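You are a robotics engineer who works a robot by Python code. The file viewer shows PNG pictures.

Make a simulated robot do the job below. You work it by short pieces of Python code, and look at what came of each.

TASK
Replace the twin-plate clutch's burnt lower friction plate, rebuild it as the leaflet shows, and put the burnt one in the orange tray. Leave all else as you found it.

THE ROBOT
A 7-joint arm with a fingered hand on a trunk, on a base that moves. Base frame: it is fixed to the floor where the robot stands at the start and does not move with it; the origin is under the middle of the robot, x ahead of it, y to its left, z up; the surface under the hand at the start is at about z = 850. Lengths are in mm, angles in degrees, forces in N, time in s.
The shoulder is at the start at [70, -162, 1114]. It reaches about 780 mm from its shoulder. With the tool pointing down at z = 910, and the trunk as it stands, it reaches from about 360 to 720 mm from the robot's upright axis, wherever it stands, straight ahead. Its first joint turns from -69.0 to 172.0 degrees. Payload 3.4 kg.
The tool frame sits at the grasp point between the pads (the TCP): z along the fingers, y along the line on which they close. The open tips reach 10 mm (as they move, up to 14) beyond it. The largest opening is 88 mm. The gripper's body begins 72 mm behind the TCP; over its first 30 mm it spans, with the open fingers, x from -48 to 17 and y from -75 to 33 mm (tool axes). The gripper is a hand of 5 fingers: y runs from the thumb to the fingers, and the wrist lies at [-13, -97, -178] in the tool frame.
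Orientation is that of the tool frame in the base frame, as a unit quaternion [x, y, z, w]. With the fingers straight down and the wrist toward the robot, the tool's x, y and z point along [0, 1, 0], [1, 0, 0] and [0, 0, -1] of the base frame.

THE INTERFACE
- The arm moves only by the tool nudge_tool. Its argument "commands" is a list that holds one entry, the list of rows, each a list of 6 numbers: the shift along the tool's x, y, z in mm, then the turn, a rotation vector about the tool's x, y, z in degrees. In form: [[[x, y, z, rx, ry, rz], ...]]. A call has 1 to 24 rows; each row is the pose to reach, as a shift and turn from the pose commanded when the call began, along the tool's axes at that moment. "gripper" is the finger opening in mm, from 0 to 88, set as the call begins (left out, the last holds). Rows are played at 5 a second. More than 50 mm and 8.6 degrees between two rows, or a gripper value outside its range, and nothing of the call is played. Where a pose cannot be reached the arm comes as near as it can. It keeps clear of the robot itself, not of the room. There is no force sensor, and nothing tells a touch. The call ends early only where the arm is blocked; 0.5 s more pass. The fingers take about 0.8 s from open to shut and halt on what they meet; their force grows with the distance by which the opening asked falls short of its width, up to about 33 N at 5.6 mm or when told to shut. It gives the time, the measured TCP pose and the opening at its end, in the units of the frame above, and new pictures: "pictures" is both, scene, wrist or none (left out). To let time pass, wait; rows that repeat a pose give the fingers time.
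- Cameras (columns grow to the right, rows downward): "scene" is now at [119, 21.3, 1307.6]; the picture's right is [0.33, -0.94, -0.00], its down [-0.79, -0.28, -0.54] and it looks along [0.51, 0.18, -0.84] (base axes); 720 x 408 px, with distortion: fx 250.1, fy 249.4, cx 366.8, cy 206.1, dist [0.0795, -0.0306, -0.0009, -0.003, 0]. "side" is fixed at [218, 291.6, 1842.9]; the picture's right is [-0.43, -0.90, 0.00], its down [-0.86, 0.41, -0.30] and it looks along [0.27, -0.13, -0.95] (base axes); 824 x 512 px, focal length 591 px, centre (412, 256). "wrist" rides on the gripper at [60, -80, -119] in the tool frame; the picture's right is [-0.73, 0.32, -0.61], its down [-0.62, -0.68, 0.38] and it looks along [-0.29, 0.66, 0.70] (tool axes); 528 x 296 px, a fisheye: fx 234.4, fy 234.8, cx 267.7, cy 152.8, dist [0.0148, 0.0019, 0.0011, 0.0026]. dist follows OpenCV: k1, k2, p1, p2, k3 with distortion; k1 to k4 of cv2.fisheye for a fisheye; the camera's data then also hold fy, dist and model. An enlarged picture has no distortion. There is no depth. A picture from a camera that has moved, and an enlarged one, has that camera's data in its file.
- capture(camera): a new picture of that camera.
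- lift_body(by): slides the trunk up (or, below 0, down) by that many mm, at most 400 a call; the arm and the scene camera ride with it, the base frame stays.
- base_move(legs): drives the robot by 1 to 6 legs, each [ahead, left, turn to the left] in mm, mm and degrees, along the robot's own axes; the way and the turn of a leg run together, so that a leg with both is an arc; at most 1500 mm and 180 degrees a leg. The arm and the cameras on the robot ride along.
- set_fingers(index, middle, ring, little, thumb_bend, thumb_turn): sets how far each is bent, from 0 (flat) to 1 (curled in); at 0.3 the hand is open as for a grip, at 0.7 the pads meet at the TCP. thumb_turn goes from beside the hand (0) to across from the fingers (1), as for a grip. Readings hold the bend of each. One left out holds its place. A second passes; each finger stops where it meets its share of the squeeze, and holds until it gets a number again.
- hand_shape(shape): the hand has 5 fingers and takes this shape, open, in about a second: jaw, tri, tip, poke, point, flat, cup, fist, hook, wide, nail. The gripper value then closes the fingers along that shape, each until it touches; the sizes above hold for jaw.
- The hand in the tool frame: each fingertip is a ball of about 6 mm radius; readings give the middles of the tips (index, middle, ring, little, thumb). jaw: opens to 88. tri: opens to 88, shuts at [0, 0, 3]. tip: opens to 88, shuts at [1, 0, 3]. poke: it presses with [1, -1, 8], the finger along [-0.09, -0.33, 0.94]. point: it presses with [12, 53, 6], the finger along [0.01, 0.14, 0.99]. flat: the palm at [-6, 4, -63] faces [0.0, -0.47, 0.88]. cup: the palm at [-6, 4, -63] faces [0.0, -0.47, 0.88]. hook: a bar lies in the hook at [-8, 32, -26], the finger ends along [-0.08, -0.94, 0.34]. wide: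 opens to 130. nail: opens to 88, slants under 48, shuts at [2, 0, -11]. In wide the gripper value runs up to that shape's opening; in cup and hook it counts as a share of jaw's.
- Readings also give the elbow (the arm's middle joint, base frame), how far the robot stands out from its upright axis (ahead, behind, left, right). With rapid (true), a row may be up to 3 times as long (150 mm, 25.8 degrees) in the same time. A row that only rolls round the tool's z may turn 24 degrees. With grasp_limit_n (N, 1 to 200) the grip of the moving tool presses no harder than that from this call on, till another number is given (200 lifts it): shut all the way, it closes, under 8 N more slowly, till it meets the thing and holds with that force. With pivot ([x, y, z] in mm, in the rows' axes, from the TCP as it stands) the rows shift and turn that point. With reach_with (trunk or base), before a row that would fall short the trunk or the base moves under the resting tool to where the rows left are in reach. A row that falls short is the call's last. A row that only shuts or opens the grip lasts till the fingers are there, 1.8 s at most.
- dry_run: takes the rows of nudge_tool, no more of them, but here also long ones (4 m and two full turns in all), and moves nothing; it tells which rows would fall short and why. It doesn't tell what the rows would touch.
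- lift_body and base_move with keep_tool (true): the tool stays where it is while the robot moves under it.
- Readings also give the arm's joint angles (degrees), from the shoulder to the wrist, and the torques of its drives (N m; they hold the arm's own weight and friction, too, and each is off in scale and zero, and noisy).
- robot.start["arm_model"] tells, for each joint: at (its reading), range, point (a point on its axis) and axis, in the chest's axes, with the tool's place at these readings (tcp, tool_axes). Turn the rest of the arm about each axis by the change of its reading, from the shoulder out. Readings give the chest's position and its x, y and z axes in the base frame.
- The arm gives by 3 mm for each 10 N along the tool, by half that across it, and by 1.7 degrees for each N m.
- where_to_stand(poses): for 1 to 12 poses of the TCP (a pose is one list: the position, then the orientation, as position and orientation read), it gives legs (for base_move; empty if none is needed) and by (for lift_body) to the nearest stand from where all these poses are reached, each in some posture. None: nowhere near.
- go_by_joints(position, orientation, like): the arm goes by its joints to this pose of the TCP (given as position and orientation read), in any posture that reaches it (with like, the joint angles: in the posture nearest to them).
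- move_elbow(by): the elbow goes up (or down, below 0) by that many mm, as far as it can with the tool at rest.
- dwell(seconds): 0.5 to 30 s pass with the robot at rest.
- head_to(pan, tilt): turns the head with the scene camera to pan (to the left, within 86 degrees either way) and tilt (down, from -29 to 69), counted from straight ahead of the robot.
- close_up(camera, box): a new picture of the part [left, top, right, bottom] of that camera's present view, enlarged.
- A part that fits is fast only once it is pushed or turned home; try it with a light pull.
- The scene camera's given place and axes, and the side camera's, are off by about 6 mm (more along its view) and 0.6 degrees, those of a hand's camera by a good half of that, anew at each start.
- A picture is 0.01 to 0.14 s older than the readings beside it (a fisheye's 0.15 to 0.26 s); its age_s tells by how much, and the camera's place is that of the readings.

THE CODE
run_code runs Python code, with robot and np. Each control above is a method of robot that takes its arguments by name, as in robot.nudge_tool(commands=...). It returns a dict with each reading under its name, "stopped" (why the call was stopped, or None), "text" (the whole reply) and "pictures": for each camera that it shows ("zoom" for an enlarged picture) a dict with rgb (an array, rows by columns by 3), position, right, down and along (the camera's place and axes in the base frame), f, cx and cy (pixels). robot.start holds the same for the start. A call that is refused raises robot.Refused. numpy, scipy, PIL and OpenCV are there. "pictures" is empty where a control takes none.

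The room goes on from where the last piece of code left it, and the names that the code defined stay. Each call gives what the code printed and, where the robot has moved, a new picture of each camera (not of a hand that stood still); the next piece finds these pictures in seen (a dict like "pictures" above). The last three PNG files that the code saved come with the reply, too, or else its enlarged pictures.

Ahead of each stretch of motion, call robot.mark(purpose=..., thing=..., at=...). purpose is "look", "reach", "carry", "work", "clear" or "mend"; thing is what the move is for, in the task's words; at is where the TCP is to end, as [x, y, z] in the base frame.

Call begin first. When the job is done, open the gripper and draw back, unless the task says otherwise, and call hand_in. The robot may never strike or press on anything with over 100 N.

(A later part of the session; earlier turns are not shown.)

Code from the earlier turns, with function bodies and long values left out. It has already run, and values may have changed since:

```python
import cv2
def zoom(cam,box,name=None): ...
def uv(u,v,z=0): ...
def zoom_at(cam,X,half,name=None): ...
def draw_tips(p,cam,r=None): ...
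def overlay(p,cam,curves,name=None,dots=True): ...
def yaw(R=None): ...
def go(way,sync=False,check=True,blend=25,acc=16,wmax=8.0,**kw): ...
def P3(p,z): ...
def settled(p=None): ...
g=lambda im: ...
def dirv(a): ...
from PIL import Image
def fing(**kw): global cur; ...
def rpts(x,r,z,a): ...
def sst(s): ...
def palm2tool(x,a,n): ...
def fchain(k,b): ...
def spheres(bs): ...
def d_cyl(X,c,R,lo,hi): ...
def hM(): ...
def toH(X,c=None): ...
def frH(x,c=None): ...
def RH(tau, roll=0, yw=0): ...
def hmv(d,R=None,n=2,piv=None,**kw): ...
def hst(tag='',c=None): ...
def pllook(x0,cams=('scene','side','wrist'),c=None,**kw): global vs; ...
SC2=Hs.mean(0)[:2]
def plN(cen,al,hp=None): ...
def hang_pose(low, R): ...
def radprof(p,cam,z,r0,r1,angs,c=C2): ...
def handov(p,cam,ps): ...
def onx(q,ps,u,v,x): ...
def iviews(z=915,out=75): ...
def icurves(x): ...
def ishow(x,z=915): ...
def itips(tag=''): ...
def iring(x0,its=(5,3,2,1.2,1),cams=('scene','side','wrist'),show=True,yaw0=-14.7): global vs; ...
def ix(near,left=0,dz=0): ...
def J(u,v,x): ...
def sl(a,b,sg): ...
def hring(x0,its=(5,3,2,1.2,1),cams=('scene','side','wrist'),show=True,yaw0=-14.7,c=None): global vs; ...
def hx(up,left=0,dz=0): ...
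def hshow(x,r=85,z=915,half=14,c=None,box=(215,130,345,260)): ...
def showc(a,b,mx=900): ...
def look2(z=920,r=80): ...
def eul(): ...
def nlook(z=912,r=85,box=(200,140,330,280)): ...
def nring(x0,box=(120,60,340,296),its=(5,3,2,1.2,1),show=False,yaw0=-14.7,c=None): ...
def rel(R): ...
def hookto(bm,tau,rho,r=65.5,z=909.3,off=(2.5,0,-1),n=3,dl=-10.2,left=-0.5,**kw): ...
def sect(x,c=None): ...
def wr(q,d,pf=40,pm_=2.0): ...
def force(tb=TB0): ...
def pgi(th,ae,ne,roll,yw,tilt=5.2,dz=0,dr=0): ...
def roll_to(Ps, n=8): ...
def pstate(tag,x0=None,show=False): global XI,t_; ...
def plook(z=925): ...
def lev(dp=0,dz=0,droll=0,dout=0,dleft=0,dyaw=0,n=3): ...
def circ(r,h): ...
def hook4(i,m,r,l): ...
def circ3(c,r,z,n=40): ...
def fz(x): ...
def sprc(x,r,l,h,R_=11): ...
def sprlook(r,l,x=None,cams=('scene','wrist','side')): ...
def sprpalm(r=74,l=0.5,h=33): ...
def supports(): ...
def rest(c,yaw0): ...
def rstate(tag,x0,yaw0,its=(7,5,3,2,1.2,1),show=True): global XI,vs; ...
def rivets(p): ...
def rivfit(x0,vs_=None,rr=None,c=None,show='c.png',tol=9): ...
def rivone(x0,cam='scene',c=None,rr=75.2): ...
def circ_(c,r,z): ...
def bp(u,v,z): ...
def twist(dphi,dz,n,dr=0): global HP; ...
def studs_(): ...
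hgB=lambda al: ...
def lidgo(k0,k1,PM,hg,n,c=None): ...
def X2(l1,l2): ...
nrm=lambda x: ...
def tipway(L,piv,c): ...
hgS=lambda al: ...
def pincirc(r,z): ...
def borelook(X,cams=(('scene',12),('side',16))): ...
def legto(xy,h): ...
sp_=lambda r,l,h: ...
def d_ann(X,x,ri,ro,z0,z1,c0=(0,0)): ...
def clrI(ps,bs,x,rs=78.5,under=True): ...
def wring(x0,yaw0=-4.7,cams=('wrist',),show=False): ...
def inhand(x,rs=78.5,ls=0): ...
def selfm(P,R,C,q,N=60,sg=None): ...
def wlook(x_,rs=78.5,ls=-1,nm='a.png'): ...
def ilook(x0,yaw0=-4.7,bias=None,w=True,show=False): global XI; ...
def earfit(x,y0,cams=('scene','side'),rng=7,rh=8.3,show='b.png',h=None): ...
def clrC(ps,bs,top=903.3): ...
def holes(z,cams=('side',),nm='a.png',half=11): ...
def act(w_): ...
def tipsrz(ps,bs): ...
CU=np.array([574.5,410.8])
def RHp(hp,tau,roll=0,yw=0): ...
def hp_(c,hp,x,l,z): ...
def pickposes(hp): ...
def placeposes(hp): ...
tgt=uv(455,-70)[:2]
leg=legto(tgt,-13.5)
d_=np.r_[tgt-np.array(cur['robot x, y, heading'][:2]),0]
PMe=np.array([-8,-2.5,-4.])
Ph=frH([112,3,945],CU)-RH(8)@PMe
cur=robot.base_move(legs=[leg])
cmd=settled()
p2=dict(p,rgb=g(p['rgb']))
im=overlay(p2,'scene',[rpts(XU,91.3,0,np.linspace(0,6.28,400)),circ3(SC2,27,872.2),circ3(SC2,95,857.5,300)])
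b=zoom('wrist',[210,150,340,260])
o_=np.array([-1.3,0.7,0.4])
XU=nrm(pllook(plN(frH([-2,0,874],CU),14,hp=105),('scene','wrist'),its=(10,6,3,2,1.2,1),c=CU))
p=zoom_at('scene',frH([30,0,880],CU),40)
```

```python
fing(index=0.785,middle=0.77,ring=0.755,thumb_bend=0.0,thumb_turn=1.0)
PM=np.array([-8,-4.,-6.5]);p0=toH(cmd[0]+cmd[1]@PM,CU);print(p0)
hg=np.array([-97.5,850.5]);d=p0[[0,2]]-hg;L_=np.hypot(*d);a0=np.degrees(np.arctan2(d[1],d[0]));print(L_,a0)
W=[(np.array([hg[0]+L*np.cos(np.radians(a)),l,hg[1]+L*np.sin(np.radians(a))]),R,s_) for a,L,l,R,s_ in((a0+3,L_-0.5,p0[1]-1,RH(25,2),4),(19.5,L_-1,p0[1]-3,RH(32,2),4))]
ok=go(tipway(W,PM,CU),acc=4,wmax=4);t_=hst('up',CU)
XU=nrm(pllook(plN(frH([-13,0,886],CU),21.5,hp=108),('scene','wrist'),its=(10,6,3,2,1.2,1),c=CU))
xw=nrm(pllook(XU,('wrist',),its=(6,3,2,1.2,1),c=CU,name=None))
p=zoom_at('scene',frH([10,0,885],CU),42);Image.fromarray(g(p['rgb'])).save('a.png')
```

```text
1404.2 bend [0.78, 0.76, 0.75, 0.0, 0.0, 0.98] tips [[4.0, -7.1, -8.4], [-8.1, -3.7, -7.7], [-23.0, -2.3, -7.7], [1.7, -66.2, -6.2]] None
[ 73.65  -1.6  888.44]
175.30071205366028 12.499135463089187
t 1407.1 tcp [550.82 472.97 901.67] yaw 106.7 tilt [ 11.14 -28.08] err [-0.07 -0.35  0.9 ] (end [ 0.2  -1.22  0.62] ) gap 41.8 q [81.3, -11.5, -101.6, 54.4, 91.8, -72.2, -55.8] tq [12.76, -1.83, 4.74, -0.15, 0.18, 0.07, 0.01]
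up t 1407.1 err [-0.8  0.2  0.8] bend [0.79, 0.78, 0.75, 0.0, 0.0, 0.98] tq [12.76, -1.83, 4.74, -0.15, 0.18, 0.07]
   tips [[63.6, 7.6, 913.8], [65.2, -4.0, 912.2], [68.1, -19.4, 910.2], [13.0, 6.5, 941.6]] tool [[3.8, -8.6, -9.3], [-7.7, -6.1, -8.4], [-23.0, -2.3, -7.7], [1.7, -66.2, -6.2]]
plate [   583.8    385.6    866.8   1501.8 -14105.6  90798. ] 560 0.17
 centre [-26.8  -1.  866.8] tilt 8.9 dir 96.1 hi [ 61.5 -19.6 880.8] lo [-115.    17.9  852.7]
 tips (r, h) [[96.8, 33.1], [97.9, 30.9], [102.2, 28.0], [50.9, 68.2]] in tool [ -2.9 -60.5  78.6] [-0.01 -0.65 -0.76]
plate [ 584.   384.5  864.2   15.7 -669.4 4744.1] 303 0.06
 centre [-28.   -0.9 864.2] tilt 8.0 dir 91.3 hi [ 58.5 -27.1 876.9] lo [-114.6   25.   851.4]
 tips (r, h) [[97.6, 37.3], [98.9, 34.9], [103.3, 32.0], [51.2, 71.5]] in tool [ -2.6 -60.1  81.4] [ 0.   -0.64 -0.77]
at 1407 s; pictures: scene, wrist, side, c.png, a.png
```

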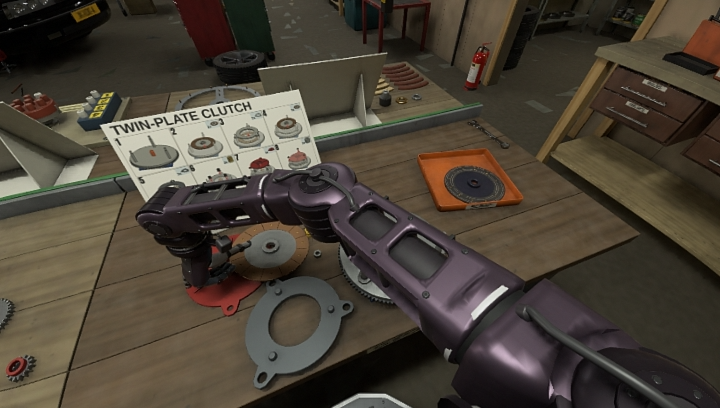

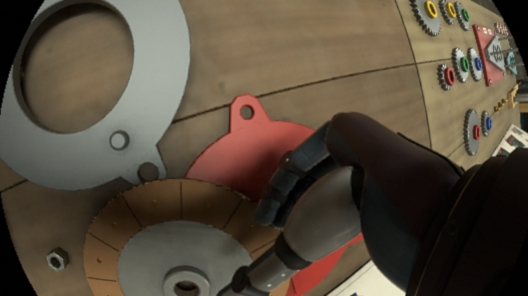

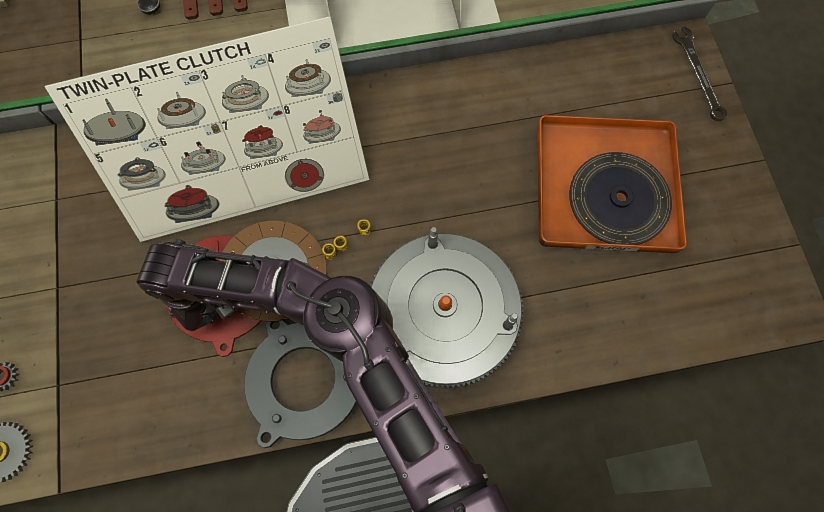

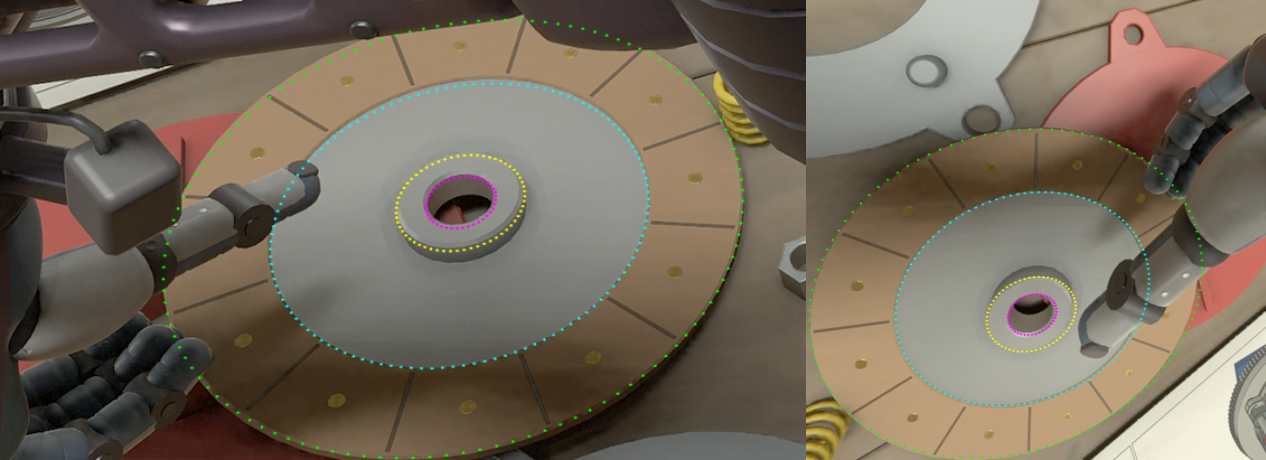

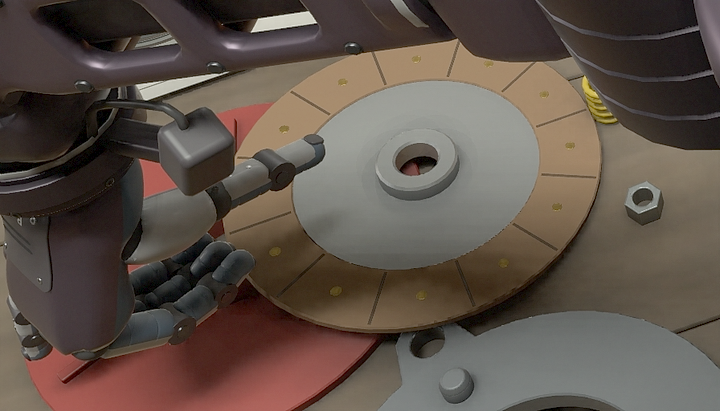

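```python
a_=np.linspace(0,2*np.pi,300)
def rib(c,an,z): return np.array([P3(c,z)+r*dirv(an) for r in np.arange(27,88,3)])
ims=[]
for cam,X,half in (('scene',[570,470,860],26),('wrist',[555,470,860],95)):
    p=zoom_at(cam,X,half);im=overlay(dict(p,rgb=g(p['rgb'])),cam,[rpts(xw,91.3,0,a_),circ3(SC2,27,872.2),circ3(SC2,95,857.5,300),rib(SC2,-136,862),rib(SC2,104,862),circ3(SC2+105.4*dirv(163.4)[:2],6.5,857.5)])
    ims.append(cv2.resize(im,None,fx=1.5,fy=1.5,interpolation=cv2.INTER_CUBIC))
Image.fromarray(ims[0]).save('a.png');Image.fromarray(ims[1]).save('b.png')
p=zoom_at('side',[580,330,860],60);Image.fromarray(g(p['rgb'])).save('c.png')
CU2=xw[:2].copy();HP=111.0
def clrU(ps,bs,x):
    S=spheres(bs);S=[s for s in S if s[0] not in('thumb','meta')];nm=np.array([s[0] for s in S]);X=ps[0]+np.array([s[1] for s in S])@ps[1].T;r=np.array([s[2] for s in S]);o={}
    rb=np.vstack([rib(SC2,-136,859.5),rib(SC2,104,859.5)])
    D={'plate':d_ann(X,x,-1,91.3,0,4.8),'cover':d_cyl(X,SC2,95,850,857.5),'chub':d_cyl(X,SC2,27,850,872.2),'rib':np.linalg.norm(X[:,None]-rb[None],axis=2).min(1)-2.5}
    for k,d in D.items():
        j=(d-r).argmin();o[k+':'+nm[j]]=round(float((d-r)[j]),1)
    return o
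bs=(.745,.74,.725);TM=palm2tool(*fchain('m',.74)[3]);print(TM,[palm2tool(*fchain(k,b)[3]).round(1) for k,b in zip('imr',bs)])
for tau in (16,22,28):
    for x in (90,80,75,70):
        R=RH(tau);ps=(frH([x,4,865.5],CU2)-R@TM,R);print(tau,x,clrU(ps,bs,xw),toH(ps[0]+R@[-44.2,63.5,-30.9],CU2).round(0))
```

```text
[-6.5   0.87 -3.66] [array([ 4. , -1.3, -3.8]), array([-6.5,  0.9, -3.7]), array([-19.7,  -3.1,  -4.9])]
16 90 {'plate:r2': 2.3, 'cover:m1': 1.6, 'chub:r2': 6.9, 'rib:r2': 12.0} [158. -34. 874.]
16 80 {'plate:r1': 0.4, 'cover:m1': 1.6, 'chub:r1': 5.4, 'rib:r2': 4.1} [148. -34. 874.]
16 75 {'plate:r1': -1.6, 'cover:m1': 1.6, 'chub:r1': 4.8, 'rib:r2': 1.1} [143. -34. 874.]
16 70 {'plate:r1': -4.4, 'cover:m1': 1.6, 'chub:r1': 4.2, 'rib:r2': -0.2} [138. -34. 874.]
22 90 {'plate:r2': 1.9, 'cover:m1': 0.2, 'chub:r2': 7.0, 'rib:r2': 12.3} [158. -34. 867.]
22 80 {'plate:r2': 0.6, 'cover:m1': 0.2, 'chub:r1': 5.4, 'rib:r2': 4.5} [148. -34. 867.]
22 75 {'plate:r2': -0.0, 'cover:m1': 0.2, 'chub:r1': 4.8, 'rib:r2': 1.6} [143. -34. 867.]
22 70 {'plate:r1': -2.3, 'cover:m1': 0.2, 'chub:r1': 4.2, 'rib:r2': 0.2} [138. -34. 867.]
28 90 {'plate:r2': 1.7, 'cover:m1': -1.3, 'chub:r2': 7.0, 'rib:r2': 12.7} [158. -34. 860.]
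28 80 {'plate:r2': 0.3, 'cover:m1': -1.3, 'chub:r1': 5.5, 'rib:r2': 4.9} [148. -34. 860.]
28 75 {'plate:r2': -0.3, 'cover:m1': -1.3, 'chub:r1': 4.8, 'rib:r2': 2.0} [143. -34. 860.]
28 70 {'plate:r2': -1.0, 'cover:m1': -1.3, 'chub:r1': 4.3, 'rib:r2': 0.5} [138. -34. 860.]
at 1407 s; pictures: a.png, b.png, c.png
```

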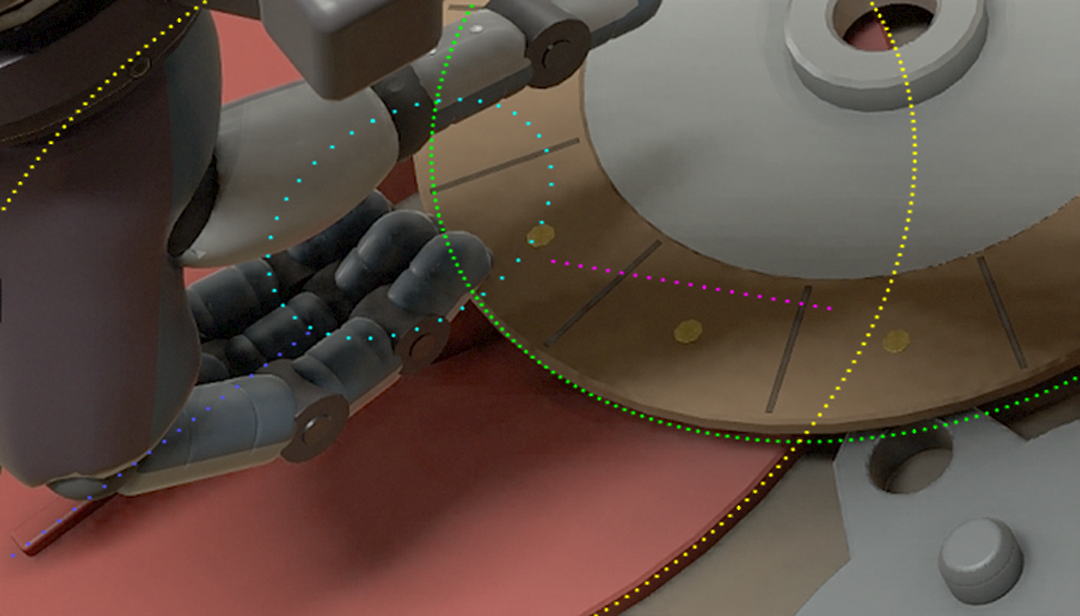

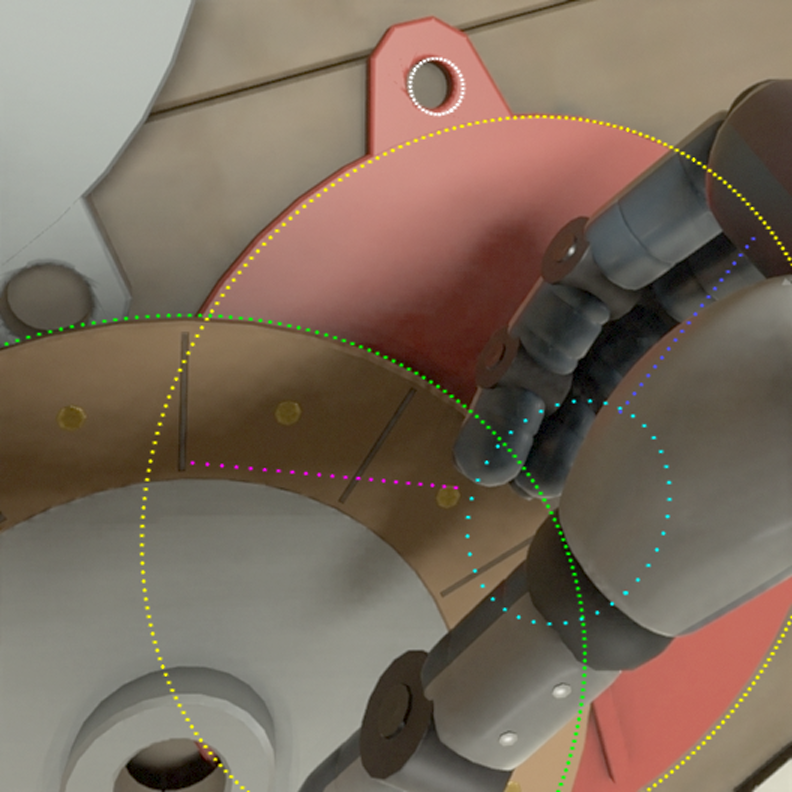

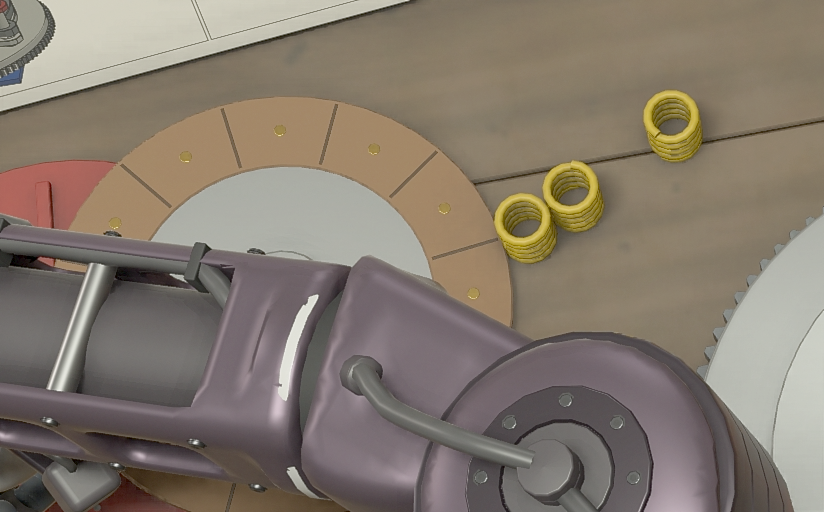

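```python
robot.mark(purpose='mend',thing='upper friction plate (fingers under its rim again)',at=[float(x) for x in frH([75,4,865],CU2)])
fing(index=0.74,middle=0.74,ring=0.72,thumb_bend=0.0,thumb_turn=1.0)
TM=np.array([-7.8,-0.8,-2.8]);o_=np.array([-0.9,0.4,0.5])
ok=go(tipway([(np.array([104,3,888])-o_,RH(23),12),(np.array([102,4,866.5])-o_,RH(20),6)],TM,CU2),acc=6,wmax=5)
t_=hst('beside',CU2)
xw=nrm(pllook(xw,('wrist',),its=(6,3,2,1.2,1),c=CU2))
p=zoom_at('scene',frH([92,0,868],CU2),12);p2=dict(p,rgb=g(p['rgb']));p2['rgb']=draw_tips(p2,'scene');im=overlay(p2,'scene',[rpts(xw,91.3,0,np.linspace(0,6.28,400))]);Image.fromarray(cv2.resize(im,None,fx=1.5,fy=1.5,interpolation=cv2.INTER_CUBIC)).save('a.png')
b=zoom('wrist',[210,150,340,260]);Image.fromarray(cv2.resize(g(b['rgb']),None,fx=1.5,fy=1.5,interpolation=cv2.INTER_CUBIC)).save('b.png')
```

```text
1408.1 bend [0.74, 0.74, 0.72, 0.0, 0.0, 0.98] tips [[3.7, -2.6, -1.9], [-9.0, -1.3, -2.5], [-22.6, 2.3, -2.2], [1.7, -66.2, -6.2]] None
t 1410.4 tcp [534.6  474.59 866.68] yaw 110.7 tilt [  7.08 -18.33] err [-1.93 -1.65  3.58] (end [-2.13 -1.14  3.1 ] ) gap 49.1 q [74.4, -7.3, -96.9, 53.4, 95.9, -69.4, -66.3] tq [12.99, -1.94, 4.77, 0.13, 0.32, 0.12, -0.06]
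beside t 1410.4 err [-0.6  2.4  3.3] bend [0.74, 0.74, 0.72, 0.0, 0.0, 0.98] tq [12.99, -1.94, 4.77, 0.13, 0.32, 0.12]
   tips [[100.3, 17.5, 869.1], [101.7, 4.8, 869.3], [104.9, -8.8, 867.8], [42.1, 15.9, 895.0]] tool [[3.7, -2.6, -1.9], [-9.0, -1.3, -2.5], [-22.6, 2.3, -2.2], [1.7, -66.2, -6.2]]
plate [583.7 383.1 861.6  -0.2 -76.8 522.1] 168 0.05
 centre [ -1.1   0.7 861.6] tilt 8.4 dir 89.9 hi [ 83.3 -31.5 874.9] lo [-85.4  33.3 848.3]
 tips (r, h) [[103.0, -5.4], [103.0, -6.1], [106.3, -8.7], [49.3, 28.0]] in tool [-13.5 -95.2  40. ] [ 0.05 -0.47 -0.88]
at 1410 s; pictures: scene, wrist, side, c.png, a.png, b.png
```

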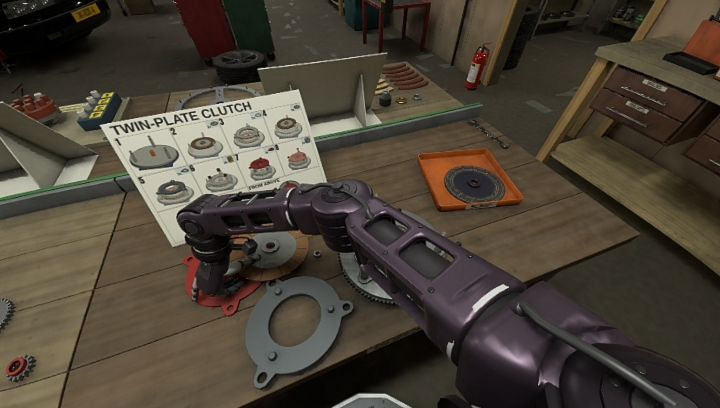

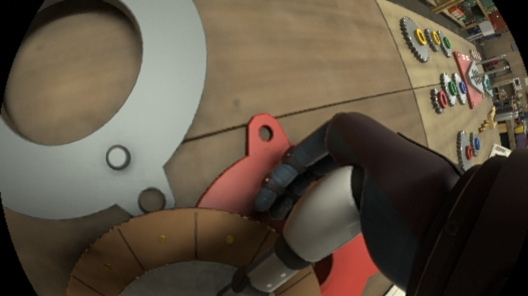

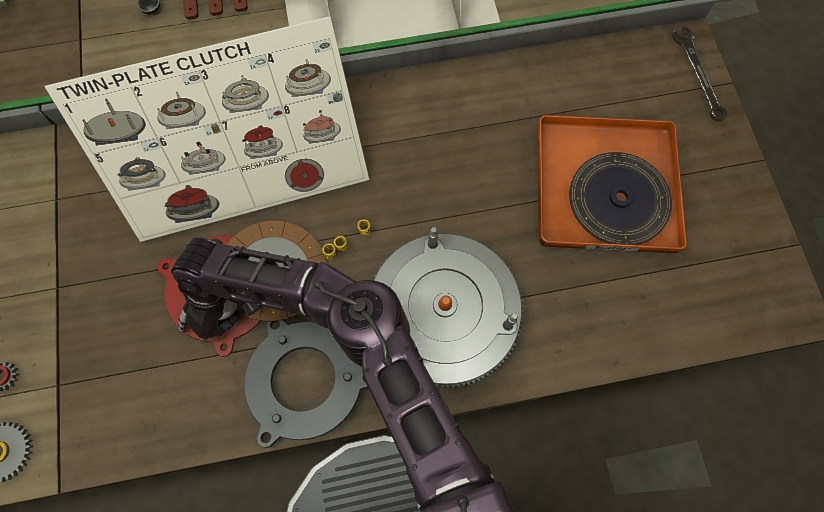

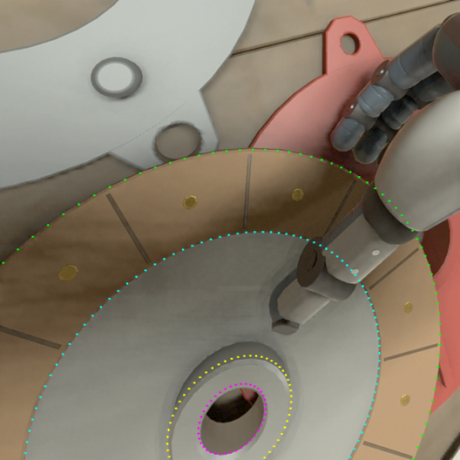

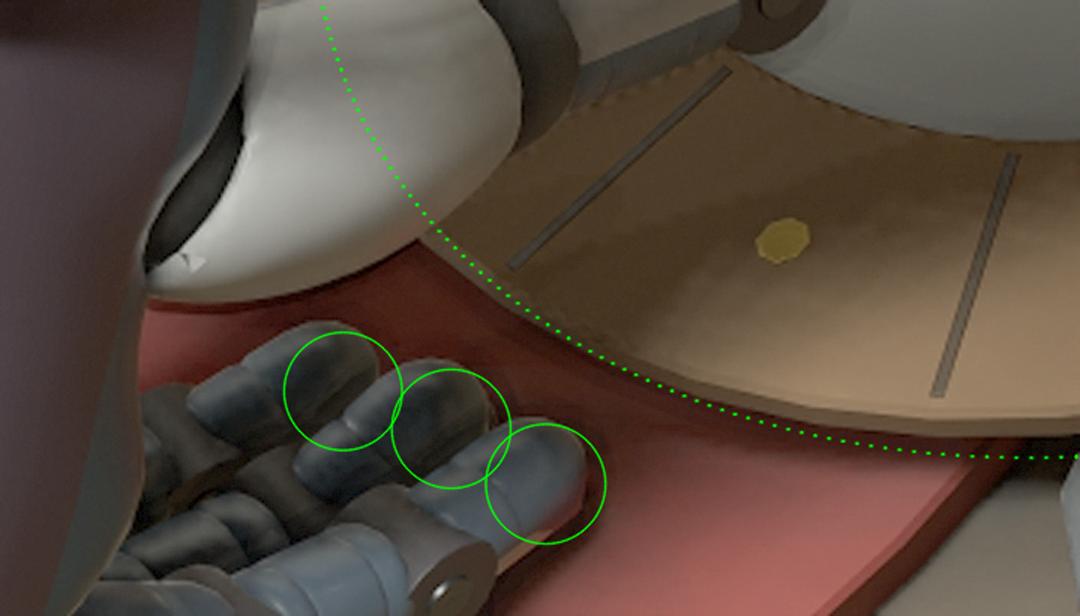

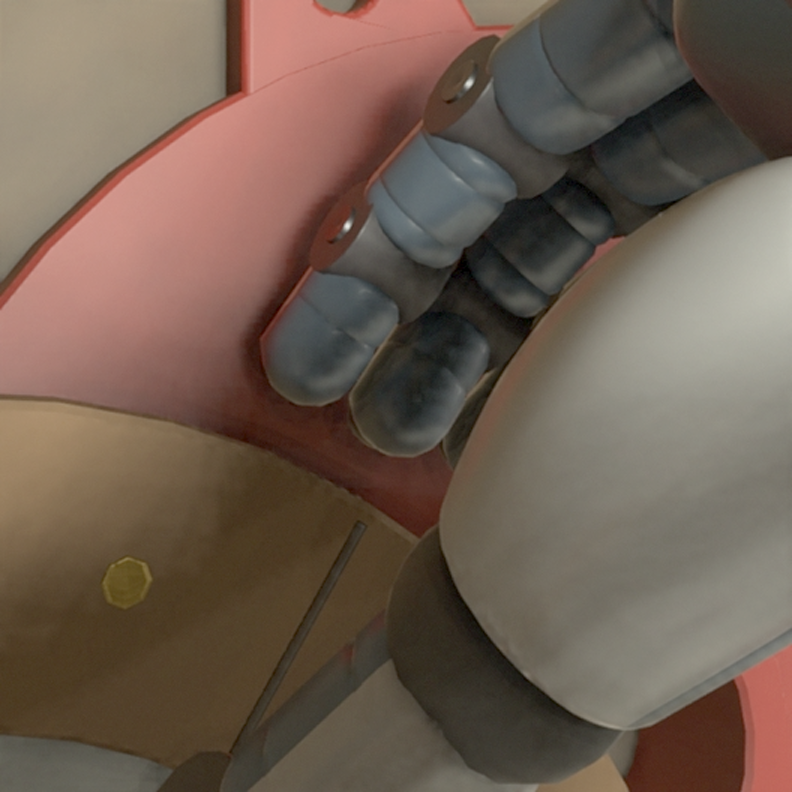

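```python
hmv([-1.5,-0.8,-5.0],n=3);t_=hst('low',CU2)
xw=nrm(pllook(xw,('wrist',),its=(6,3,2,1.2,1),c=CU2,name=None))
p=zoom_at('scene',frH([92,0,868],CU2),12);p2=dict(p,rgb=g(p['rgb']));p2['rgb']=draw_tips(p2,'scene');Image.fromarray(cv2.resize(p2['rgb'],None,fx=1.5,fy=1.5,interpolation=cv2.INTER_CUBIC)).save('a.png')
b=zoom('wrist',[210,150,340,260]);Image.fromarray(cv2.resize(g(b['rgb']),None,fx=1.5,fy=1.5,interpolation=cv2.INTER_CUBIC)).save('b.png')
```

```text
low t 1411.5 err [0.5 1.9 3.3] bend [0.74, 0.74, 0.72, 0.0, 0.0, 0.98] tq [11.67, -1.57, 3.96, 0.4, 0.25, -0.1]
   tips [[99.9, 16.2, 864.0], [100.5, 5.0, 864.3], [104.6, -10.8, 863.8], [41.7, 14.5, 889.9]] tool [[3.7, -2.6, -1.9], [-7.5, -2.1, -2.3], [-23.3, 2.0, -3.2], [1.7, -66.2, -6.2]]
plate [  584.6   384.5   864.4    -8.7 -1008.6  7024.6] 163 0.05
 centre [ -0.2  -0.6 864.4] tilt 8.2 dir 89.5 hi [ 83.9 -33.5 877.4] lo [-84.2  32.7 851.4]
 tips (r, h) [[100.7, -12.7], [100.0, -13.1], [104.3, -14.9], [47.1, 20.6]] in tool [-13.4 -96.7  32.3] [ 0.05 -0.47 -0.88]
at 1412 s; pictures: scene, wrist, side, a.png, b.png
```

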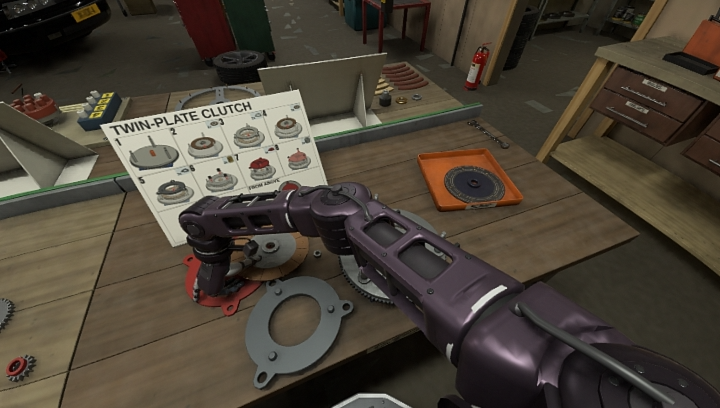

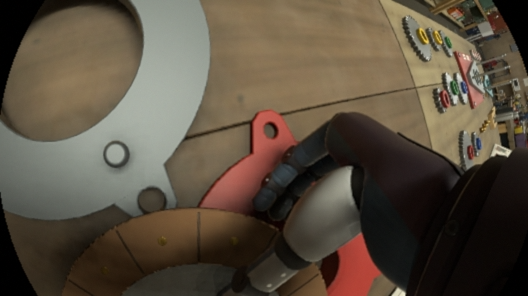

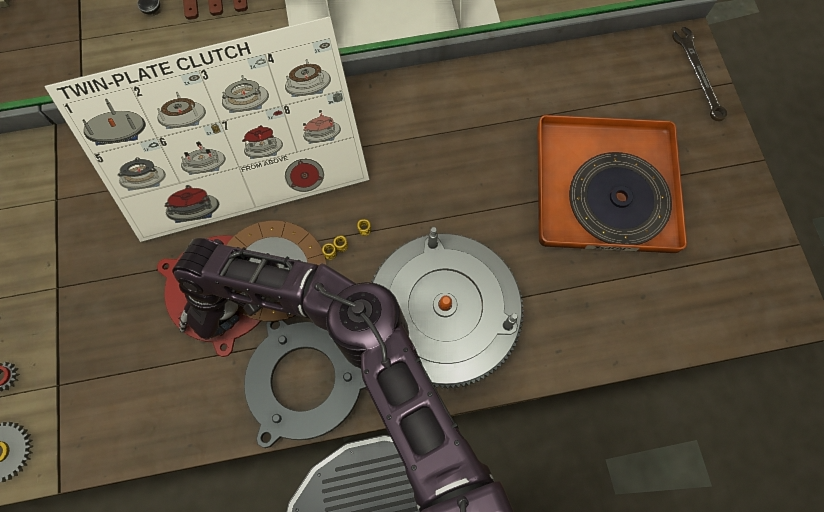

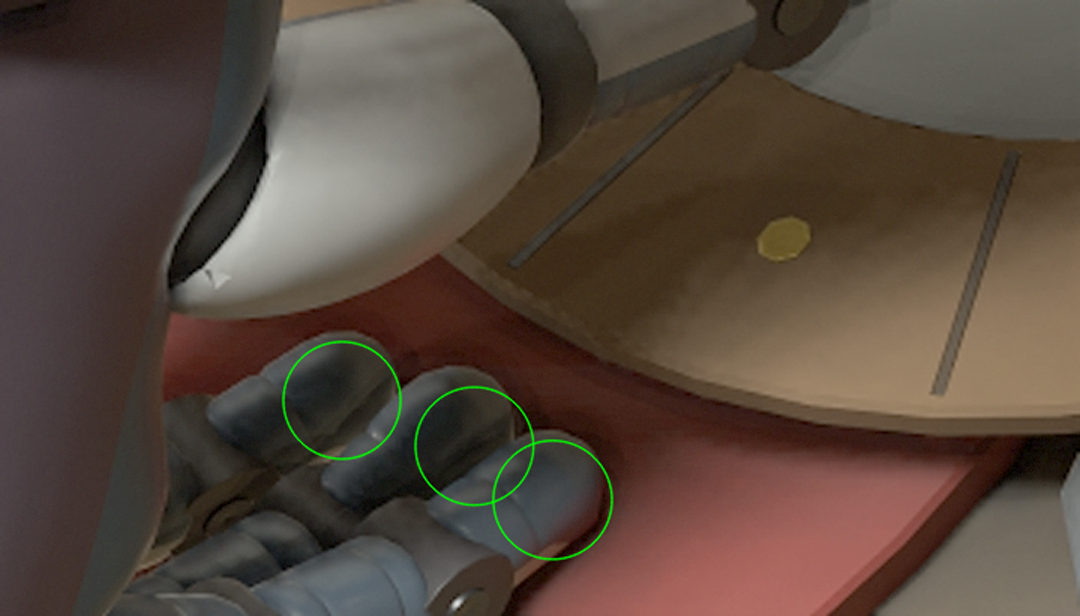

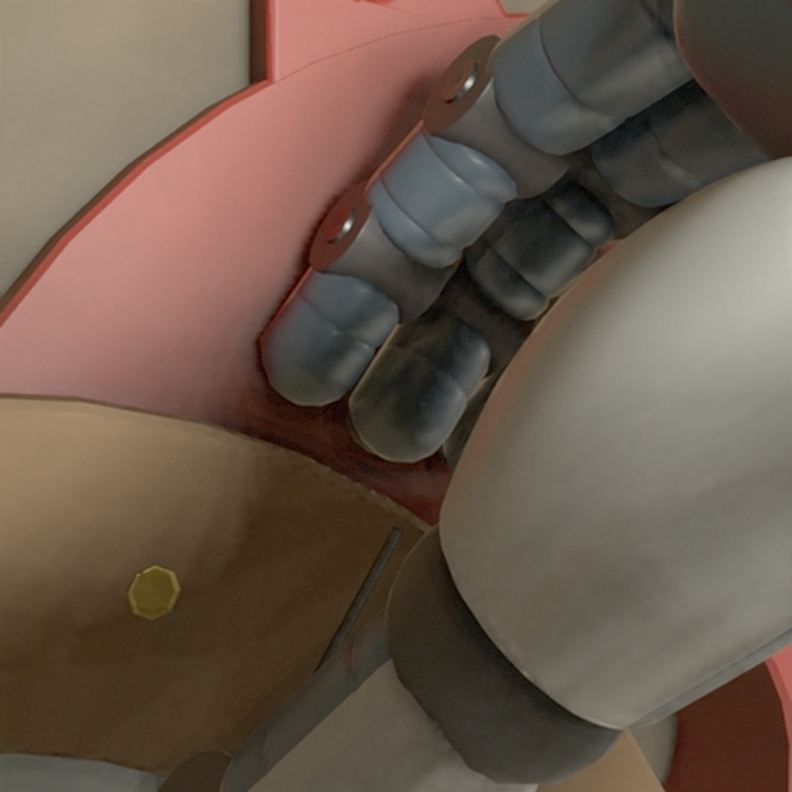

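```python
ok=go([(cmd[0]+hM()@[-10,0,0.6],cmd[1],5,3),(cmd[0]+hM()@[-27,0,0.9],cmd[1],5)],acc=4);t_=hst('in',CU2)
xw=nrm(pllook(xw,('wrist',),its=(6,3,2,1.2,1),c=CU2));XU=nrm(pllook(xw,('scene','side'),its=(6,3,2,1.2,1),c=CU2,name=None))
p=zoom_at('scene',frH([85,0,868],CU2),14);Image.fromarray(cv2.resize(g(p['rgb']),None,fx=1.5,fy=1.5,interpolation=cv2.INTER_CUBIC)).save('a.png')
b=zoom('wrist',[210,150,340,260]);Image.fromarray(cv2.resize(g(b['rgb']),None,fx=1.5,fy=1.5,interpolation=cv2.INTER_CUBIC)).save('b.png')
```

```text
t 1413.3 tcp [547.31 448.71 861.22] yaw 110.6 tilt [  7.22 -18.32] err [-0.18 -1.21  2.22] (end [-0.79 -1.52  2.7 ] ) gap 49.2 q [73.8, -5.4, -95.8, 50.8, 96.1, -70.2, -70.9] tq [13.13, -1.32, 3.79, -0.07, -0.03, -0.18, -0.01]
in t 1413.3 err [-1.1  0.9  2.5] bend [0.74, 0.74, 0.72, 0.0, 0.0, 0.98] tq [13.13, -1.32, 3.79, -0.07, -0.03, -0.18]
   tips [[70.9, 17.2, 862.6], [71.7, 2.5, 864.3], [75.9, -11.0, 862.5], [13.1, 13.7, 890.1]] tool [[5.6, -2.5, -0.3], [-9.1, -2.2, -2.2], [-22.5, 2.4, -1.9], [1.7, -66.2, -6.2]]
plate [  586.9   379.4   864.4    -3.  -6084.6 44239.9] 201 0.05
 centre [ -5.7  -0.9 864.4] tilt 7.8 dir 90.0 hi [ 78.8 -33.1 876.8] lo [-90.1  31.7 851.9]
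 tips (r, h) [[78.0, -10.6], [76.9, -9.7], [81.3, -12.7], [25.7, 23.8]] in tool [-12.8 -74.9  24.4] [ 0.04 -0.46 -0.89]
plate [ 586.7  381.   866.4   16.3 -987.3 7353.8] 501 0.15
 centre [ -4.2  -1.3 866.4] tilt 7.6 dir 90.9 hi [ 80.9 -32.1 878.6] lo [-89.2  29.8 854.2]
 tips (r, h) [[76.4, -12.3], [75.2, -11.4], [79.5, -14.3], [24.5, 22.0]] in tool [-13.2 -74.2  22. ] [ 0.04 -0.46 -0.89]
at 1413 s; pictures: scene, wrist, side, c.png, a.png, b.png
```

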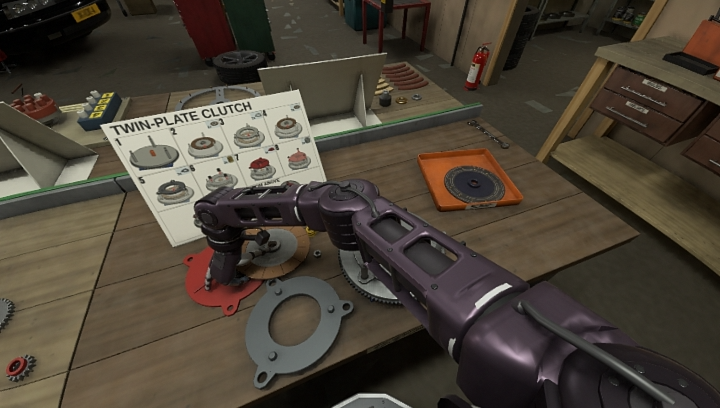

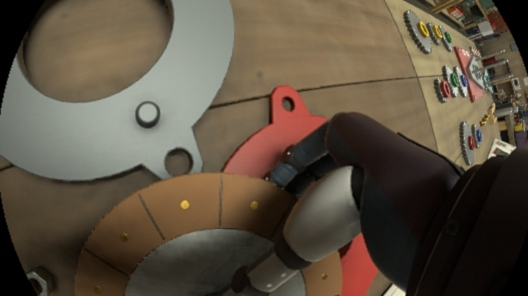

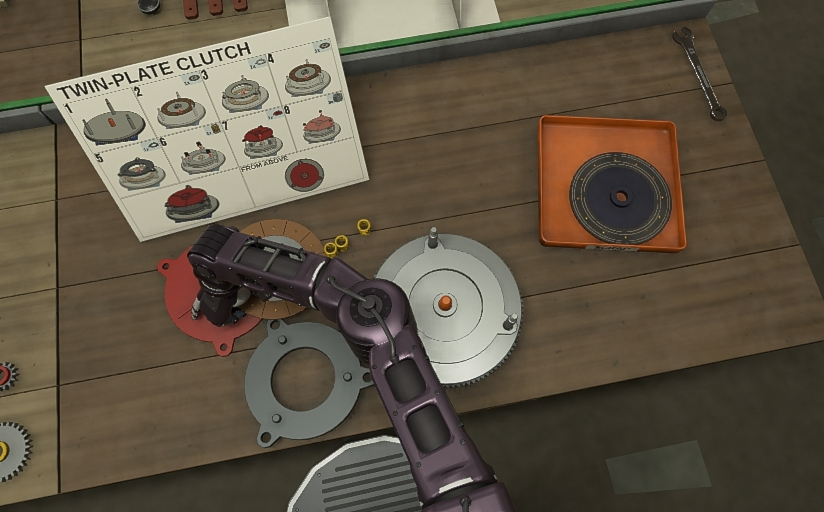

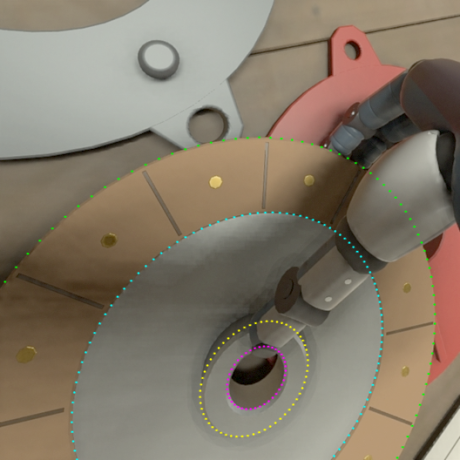

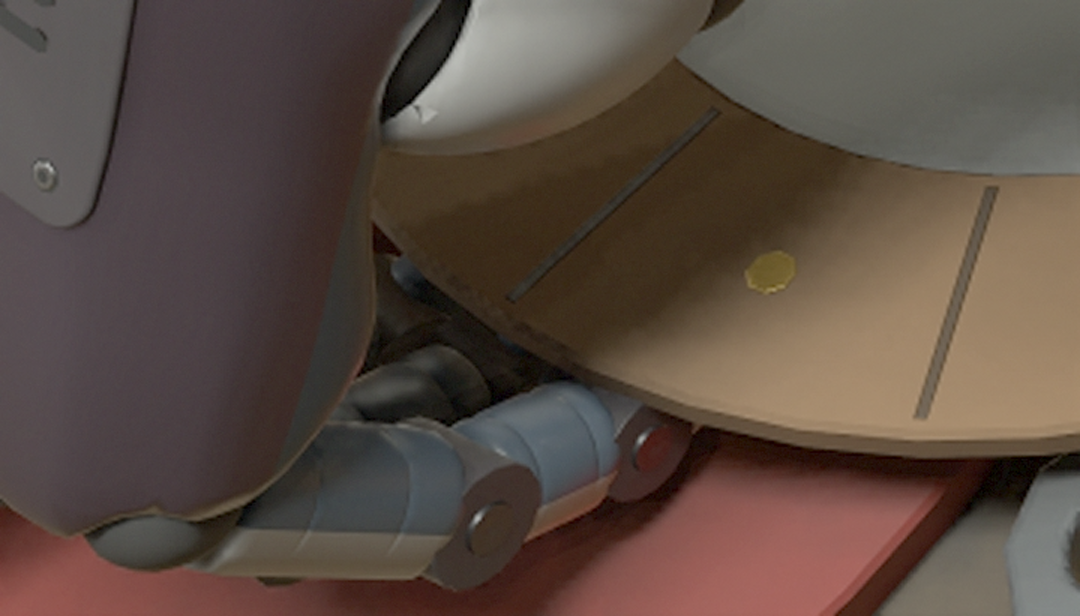

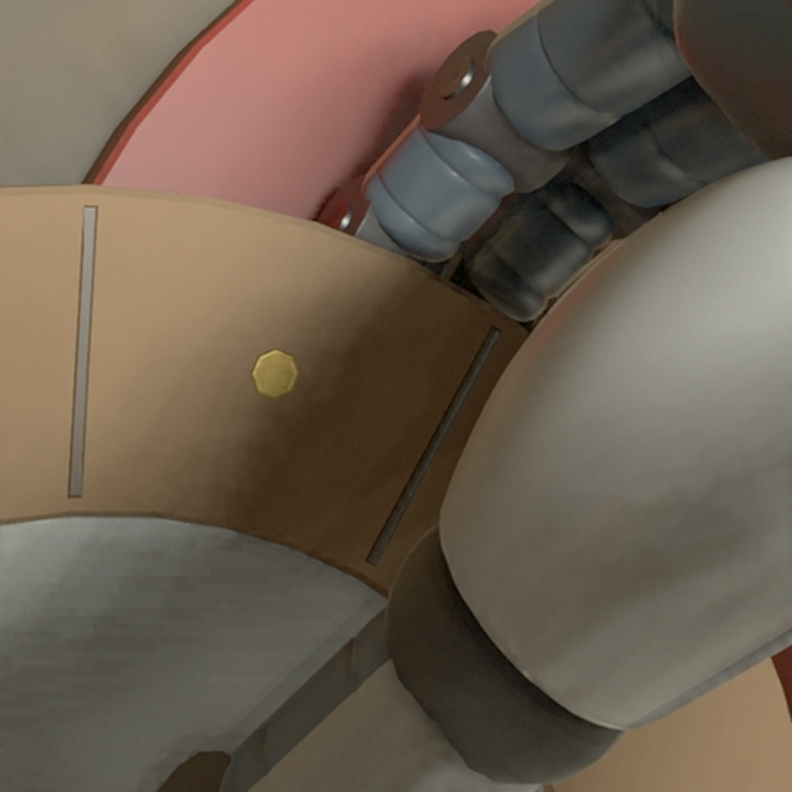

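```python
p0=toH(cmd[0]+cmd[1]@TM,CU2);print(p0)
ok=go(tipway([(p0+[0,0,5],RH(24.5,0.5),3),(p0+[-1.2,-0.5,18],RH(37,1.5),3.5)],TM,CU2),acc=3,wmax=3);t_=hst('up',CU2)
xw=nrm(pllook(plN(frH([-7,-1,870],CU2),12.3,hp=108),('wrist',),its=(9,6,3,2,1.2,1),c=CU2));XU=nrm(pllook(xw,('scene','side'),its=(6,3,2,1.2,1),c=CU2,name=None))
p=zoom_at('scene',frH([60,0,880],CU2),24);Image.fromarray(cv2.resize(g(p['rgb']),None,fx=1.5,fy=1.5,interpolation=cv2.INTER_CUBIC)).save('a.png')
```

```text
[ 74.4   2.8 861.9]
t 1417.1 tcp [547.85 447.66 878.41] yaw 109.7 tilt [ 13.31 -31.71] err [-0.91 -0.56  1.43] (end [-0.06 -0.72  1.22] ) gap 45.4 q [78.5, -9.6, -102.4, 56.7, 85.2, -73.8, -56.2] tq [14.4, -1.61, 5.13, -0.54, 0.03, -0.04, -0.07]
up t 1417.1 err [-0.4  0.7  1.3] bend [0.75, 0.75, 0.72, 0.0, 0.0, 0.98] tq [14.4, -1.61, 5.13, -0.54, 0.03, -0.04]
   tips [[68.3, 16.3, 884.5], [70.8, 2.9, 885.7], [75.3, -11.5, 880.4], [22.5, 13.7, 922.9]] tool [[5.4, -6.6, -3.0], [-8.0, -5.0, -5.2], [-22.2, 2.0, -3.4], [1.7, -66.2, -6.2]]
plate [   587.6    375.6    870.6   5809.2 -14192.3  71542.1] 312 0.06
 centre [ -9.5  -0.2 870.6] tilt 12.1 dir 112.3 hi [ 79.7   1.6 889.8] lo [-98.8  -2.4 851.5]
 tips (r, h) [[80.7, -2.8], [81.8, -2.1], [85.7, -8.2], [44.6, 44.4]] in tool [-11.  -60.2  55.1] [-0.03 -0.75 -0.66]
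plate [588.2 376.3 875.2   4.1 -10.5  49.2] 501 0.15
 centre [ -9.2  -1.  875.2] tilt 12.9 dir 111.1 hi [ 79.8  -0.8 895.5] lo [-98.2  -0.9 854.8]
 tips (r, h) [[79.5, -8.2], [80.4, -7.6], [84.1, -13.7], [44.1, 39.5]] in tool [-12.  -62.6  51.3] [-0.03 -0.76 -0.65]
at 1417 s; pictures: scene, wrist, side, c.png, a.png
```

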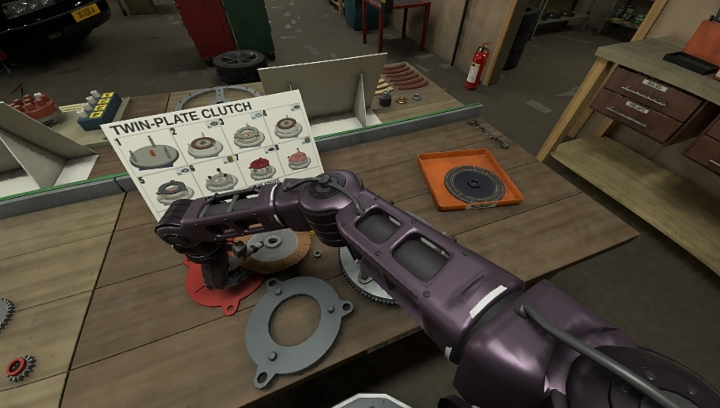

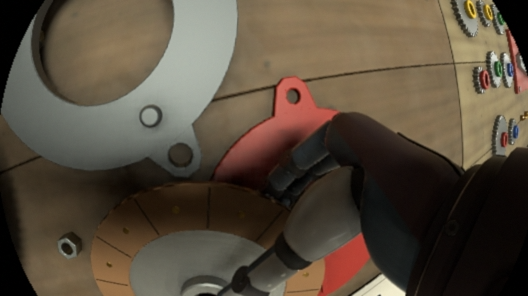

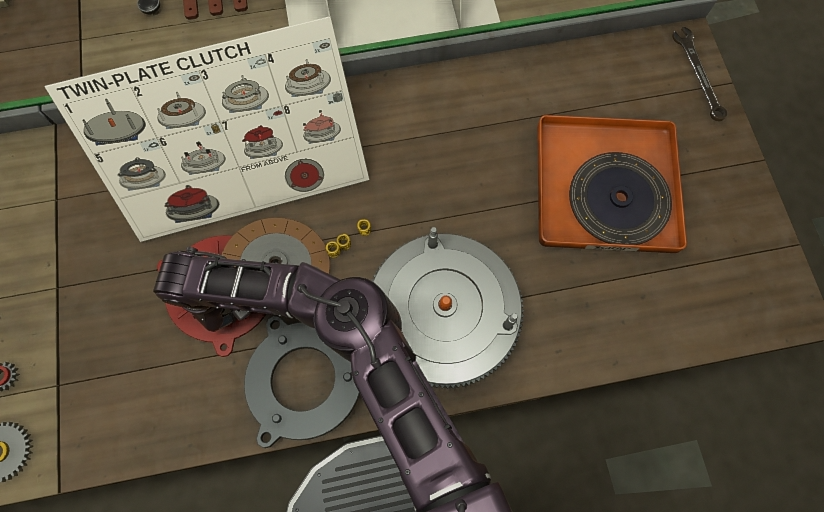

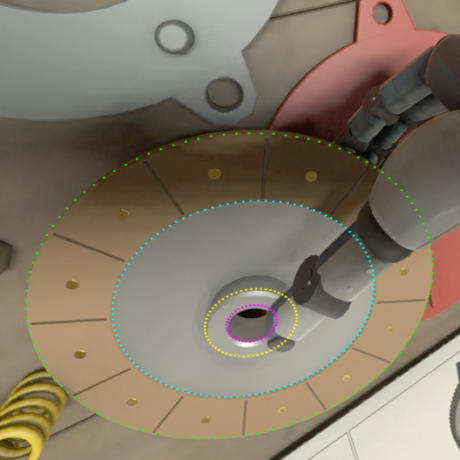

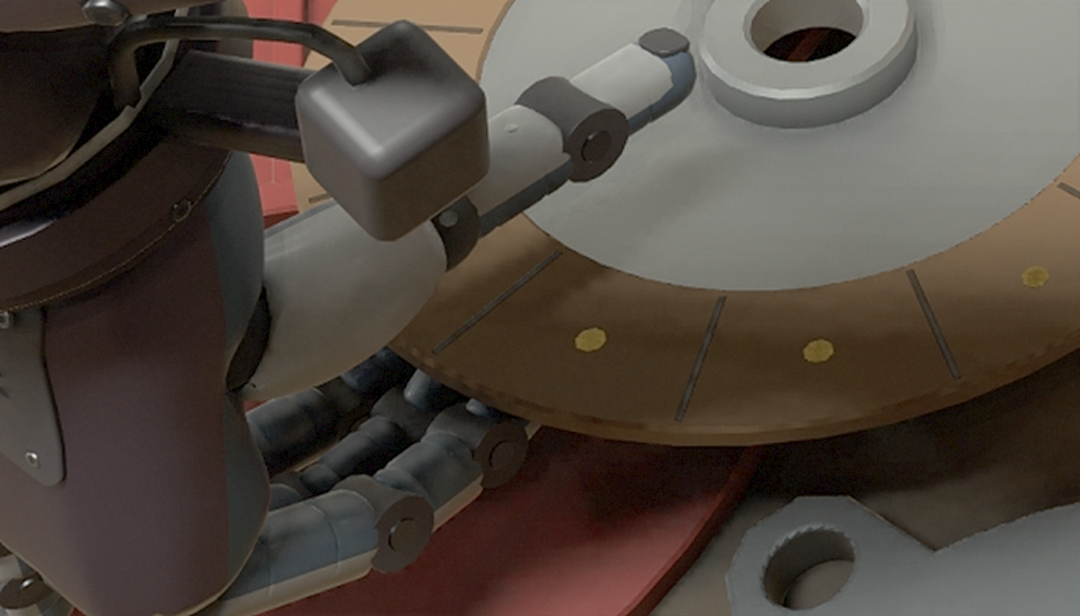

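```python
robot.mark(purpose='reach',thing='upper friction plate (pinch its faces)',at=[float(x) for x in cmd[0]])
fing(thumb_bend=0.95,thumb_turn=1.0)
cur=robot.dwell(seconds=0.8);t_=hst('pinch',CU2)
xw=nrm(pllook(xw,('wrist',),its=(9,6,3,2,1.2,1),c=CU2));XU=nrm(pllook(xw,('scene','side'),its=(6,3,2,1.2,1),c=CU2,name=None))
p=zoom_at('scene',frH([60,0,880],CU2),24);Image.fromarray(cv2.resize(g(p['rgb']),None,fx=1.5,fy=1.5,interpolation=cv2.INTER_CUBIC)).save('a.png')
b=zoom('wrist',[200,150,340,280]);Image.fromarray(cv2.resize(g(b['rgb']),None,fx=1.5,fy=1.5,interpolation=cv2.INTER_CUBIC)).save('b.png')
```

```text
1418.4 bend [0.7, 0.7, 0.68, 0.0, 0.63, 1.0] tips [[2.2, 8.3, 1.6], [-9.1, 7.9, 1.8], [-25.1, 8.3, 0.0], [0.6, -6.9, -1.6]] None
pinch t 1419.2 err [-1.3  1.5  2.7] bend [0.7, 0.7, 0.69, 0.0, 0.62, 1.0] tq [12.93, -2.03, 5.06, 0.17, 0.66, 0.39]
   tips [[75.7, 13.6, 873.7], [74.7, 3.2, 873.9], [77.0, -14.7, 874.2], [66.3, 12.3, 885.1]] tool [[2.1, 7.5, 1.7], [-8.3, 6.7, 2.3], [-26.2, 8.6, 1.0], [0.6, -6.9, -1.6]]
plate [584.6 380.9 867.3  -1.  -31.5 189.9] 351 0.1
 centre [ -3.6   0.7 867.3] tilt 9.4 dir 88.1 hi [ 79.4 -34.3 882.2] lo [-86.4  36.1 852.4]
 tips (r, h) [[80.4, -4.8], [78.4, -5.1], [82.1, -6.3], [72.6, 7.8]] in tool [-10.5 -51.2  55.4] [ 0.04 -0.72 -0.69]
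plate [  586.3   382.2   869.2  -561.2 -7694.4 47156.7] 524 0.15
 centre [ -2.9  -1.3 869.2] tilt 9.3 dir 85.8 hi [ 78.5 -40.  884. ] lo [-84.5  36.9 854.5]
 tips (r, h) [[79.9, -6.1], [77.6, -6.4], [80.8, -7.7], [72.0, 6.5]] in tool [-12.7 -51.9  53.5] [ 0.05 -0.72 -0.69]
at 1419 s; pictures: scene, wrist, side, c.png, a.png, b.png
```

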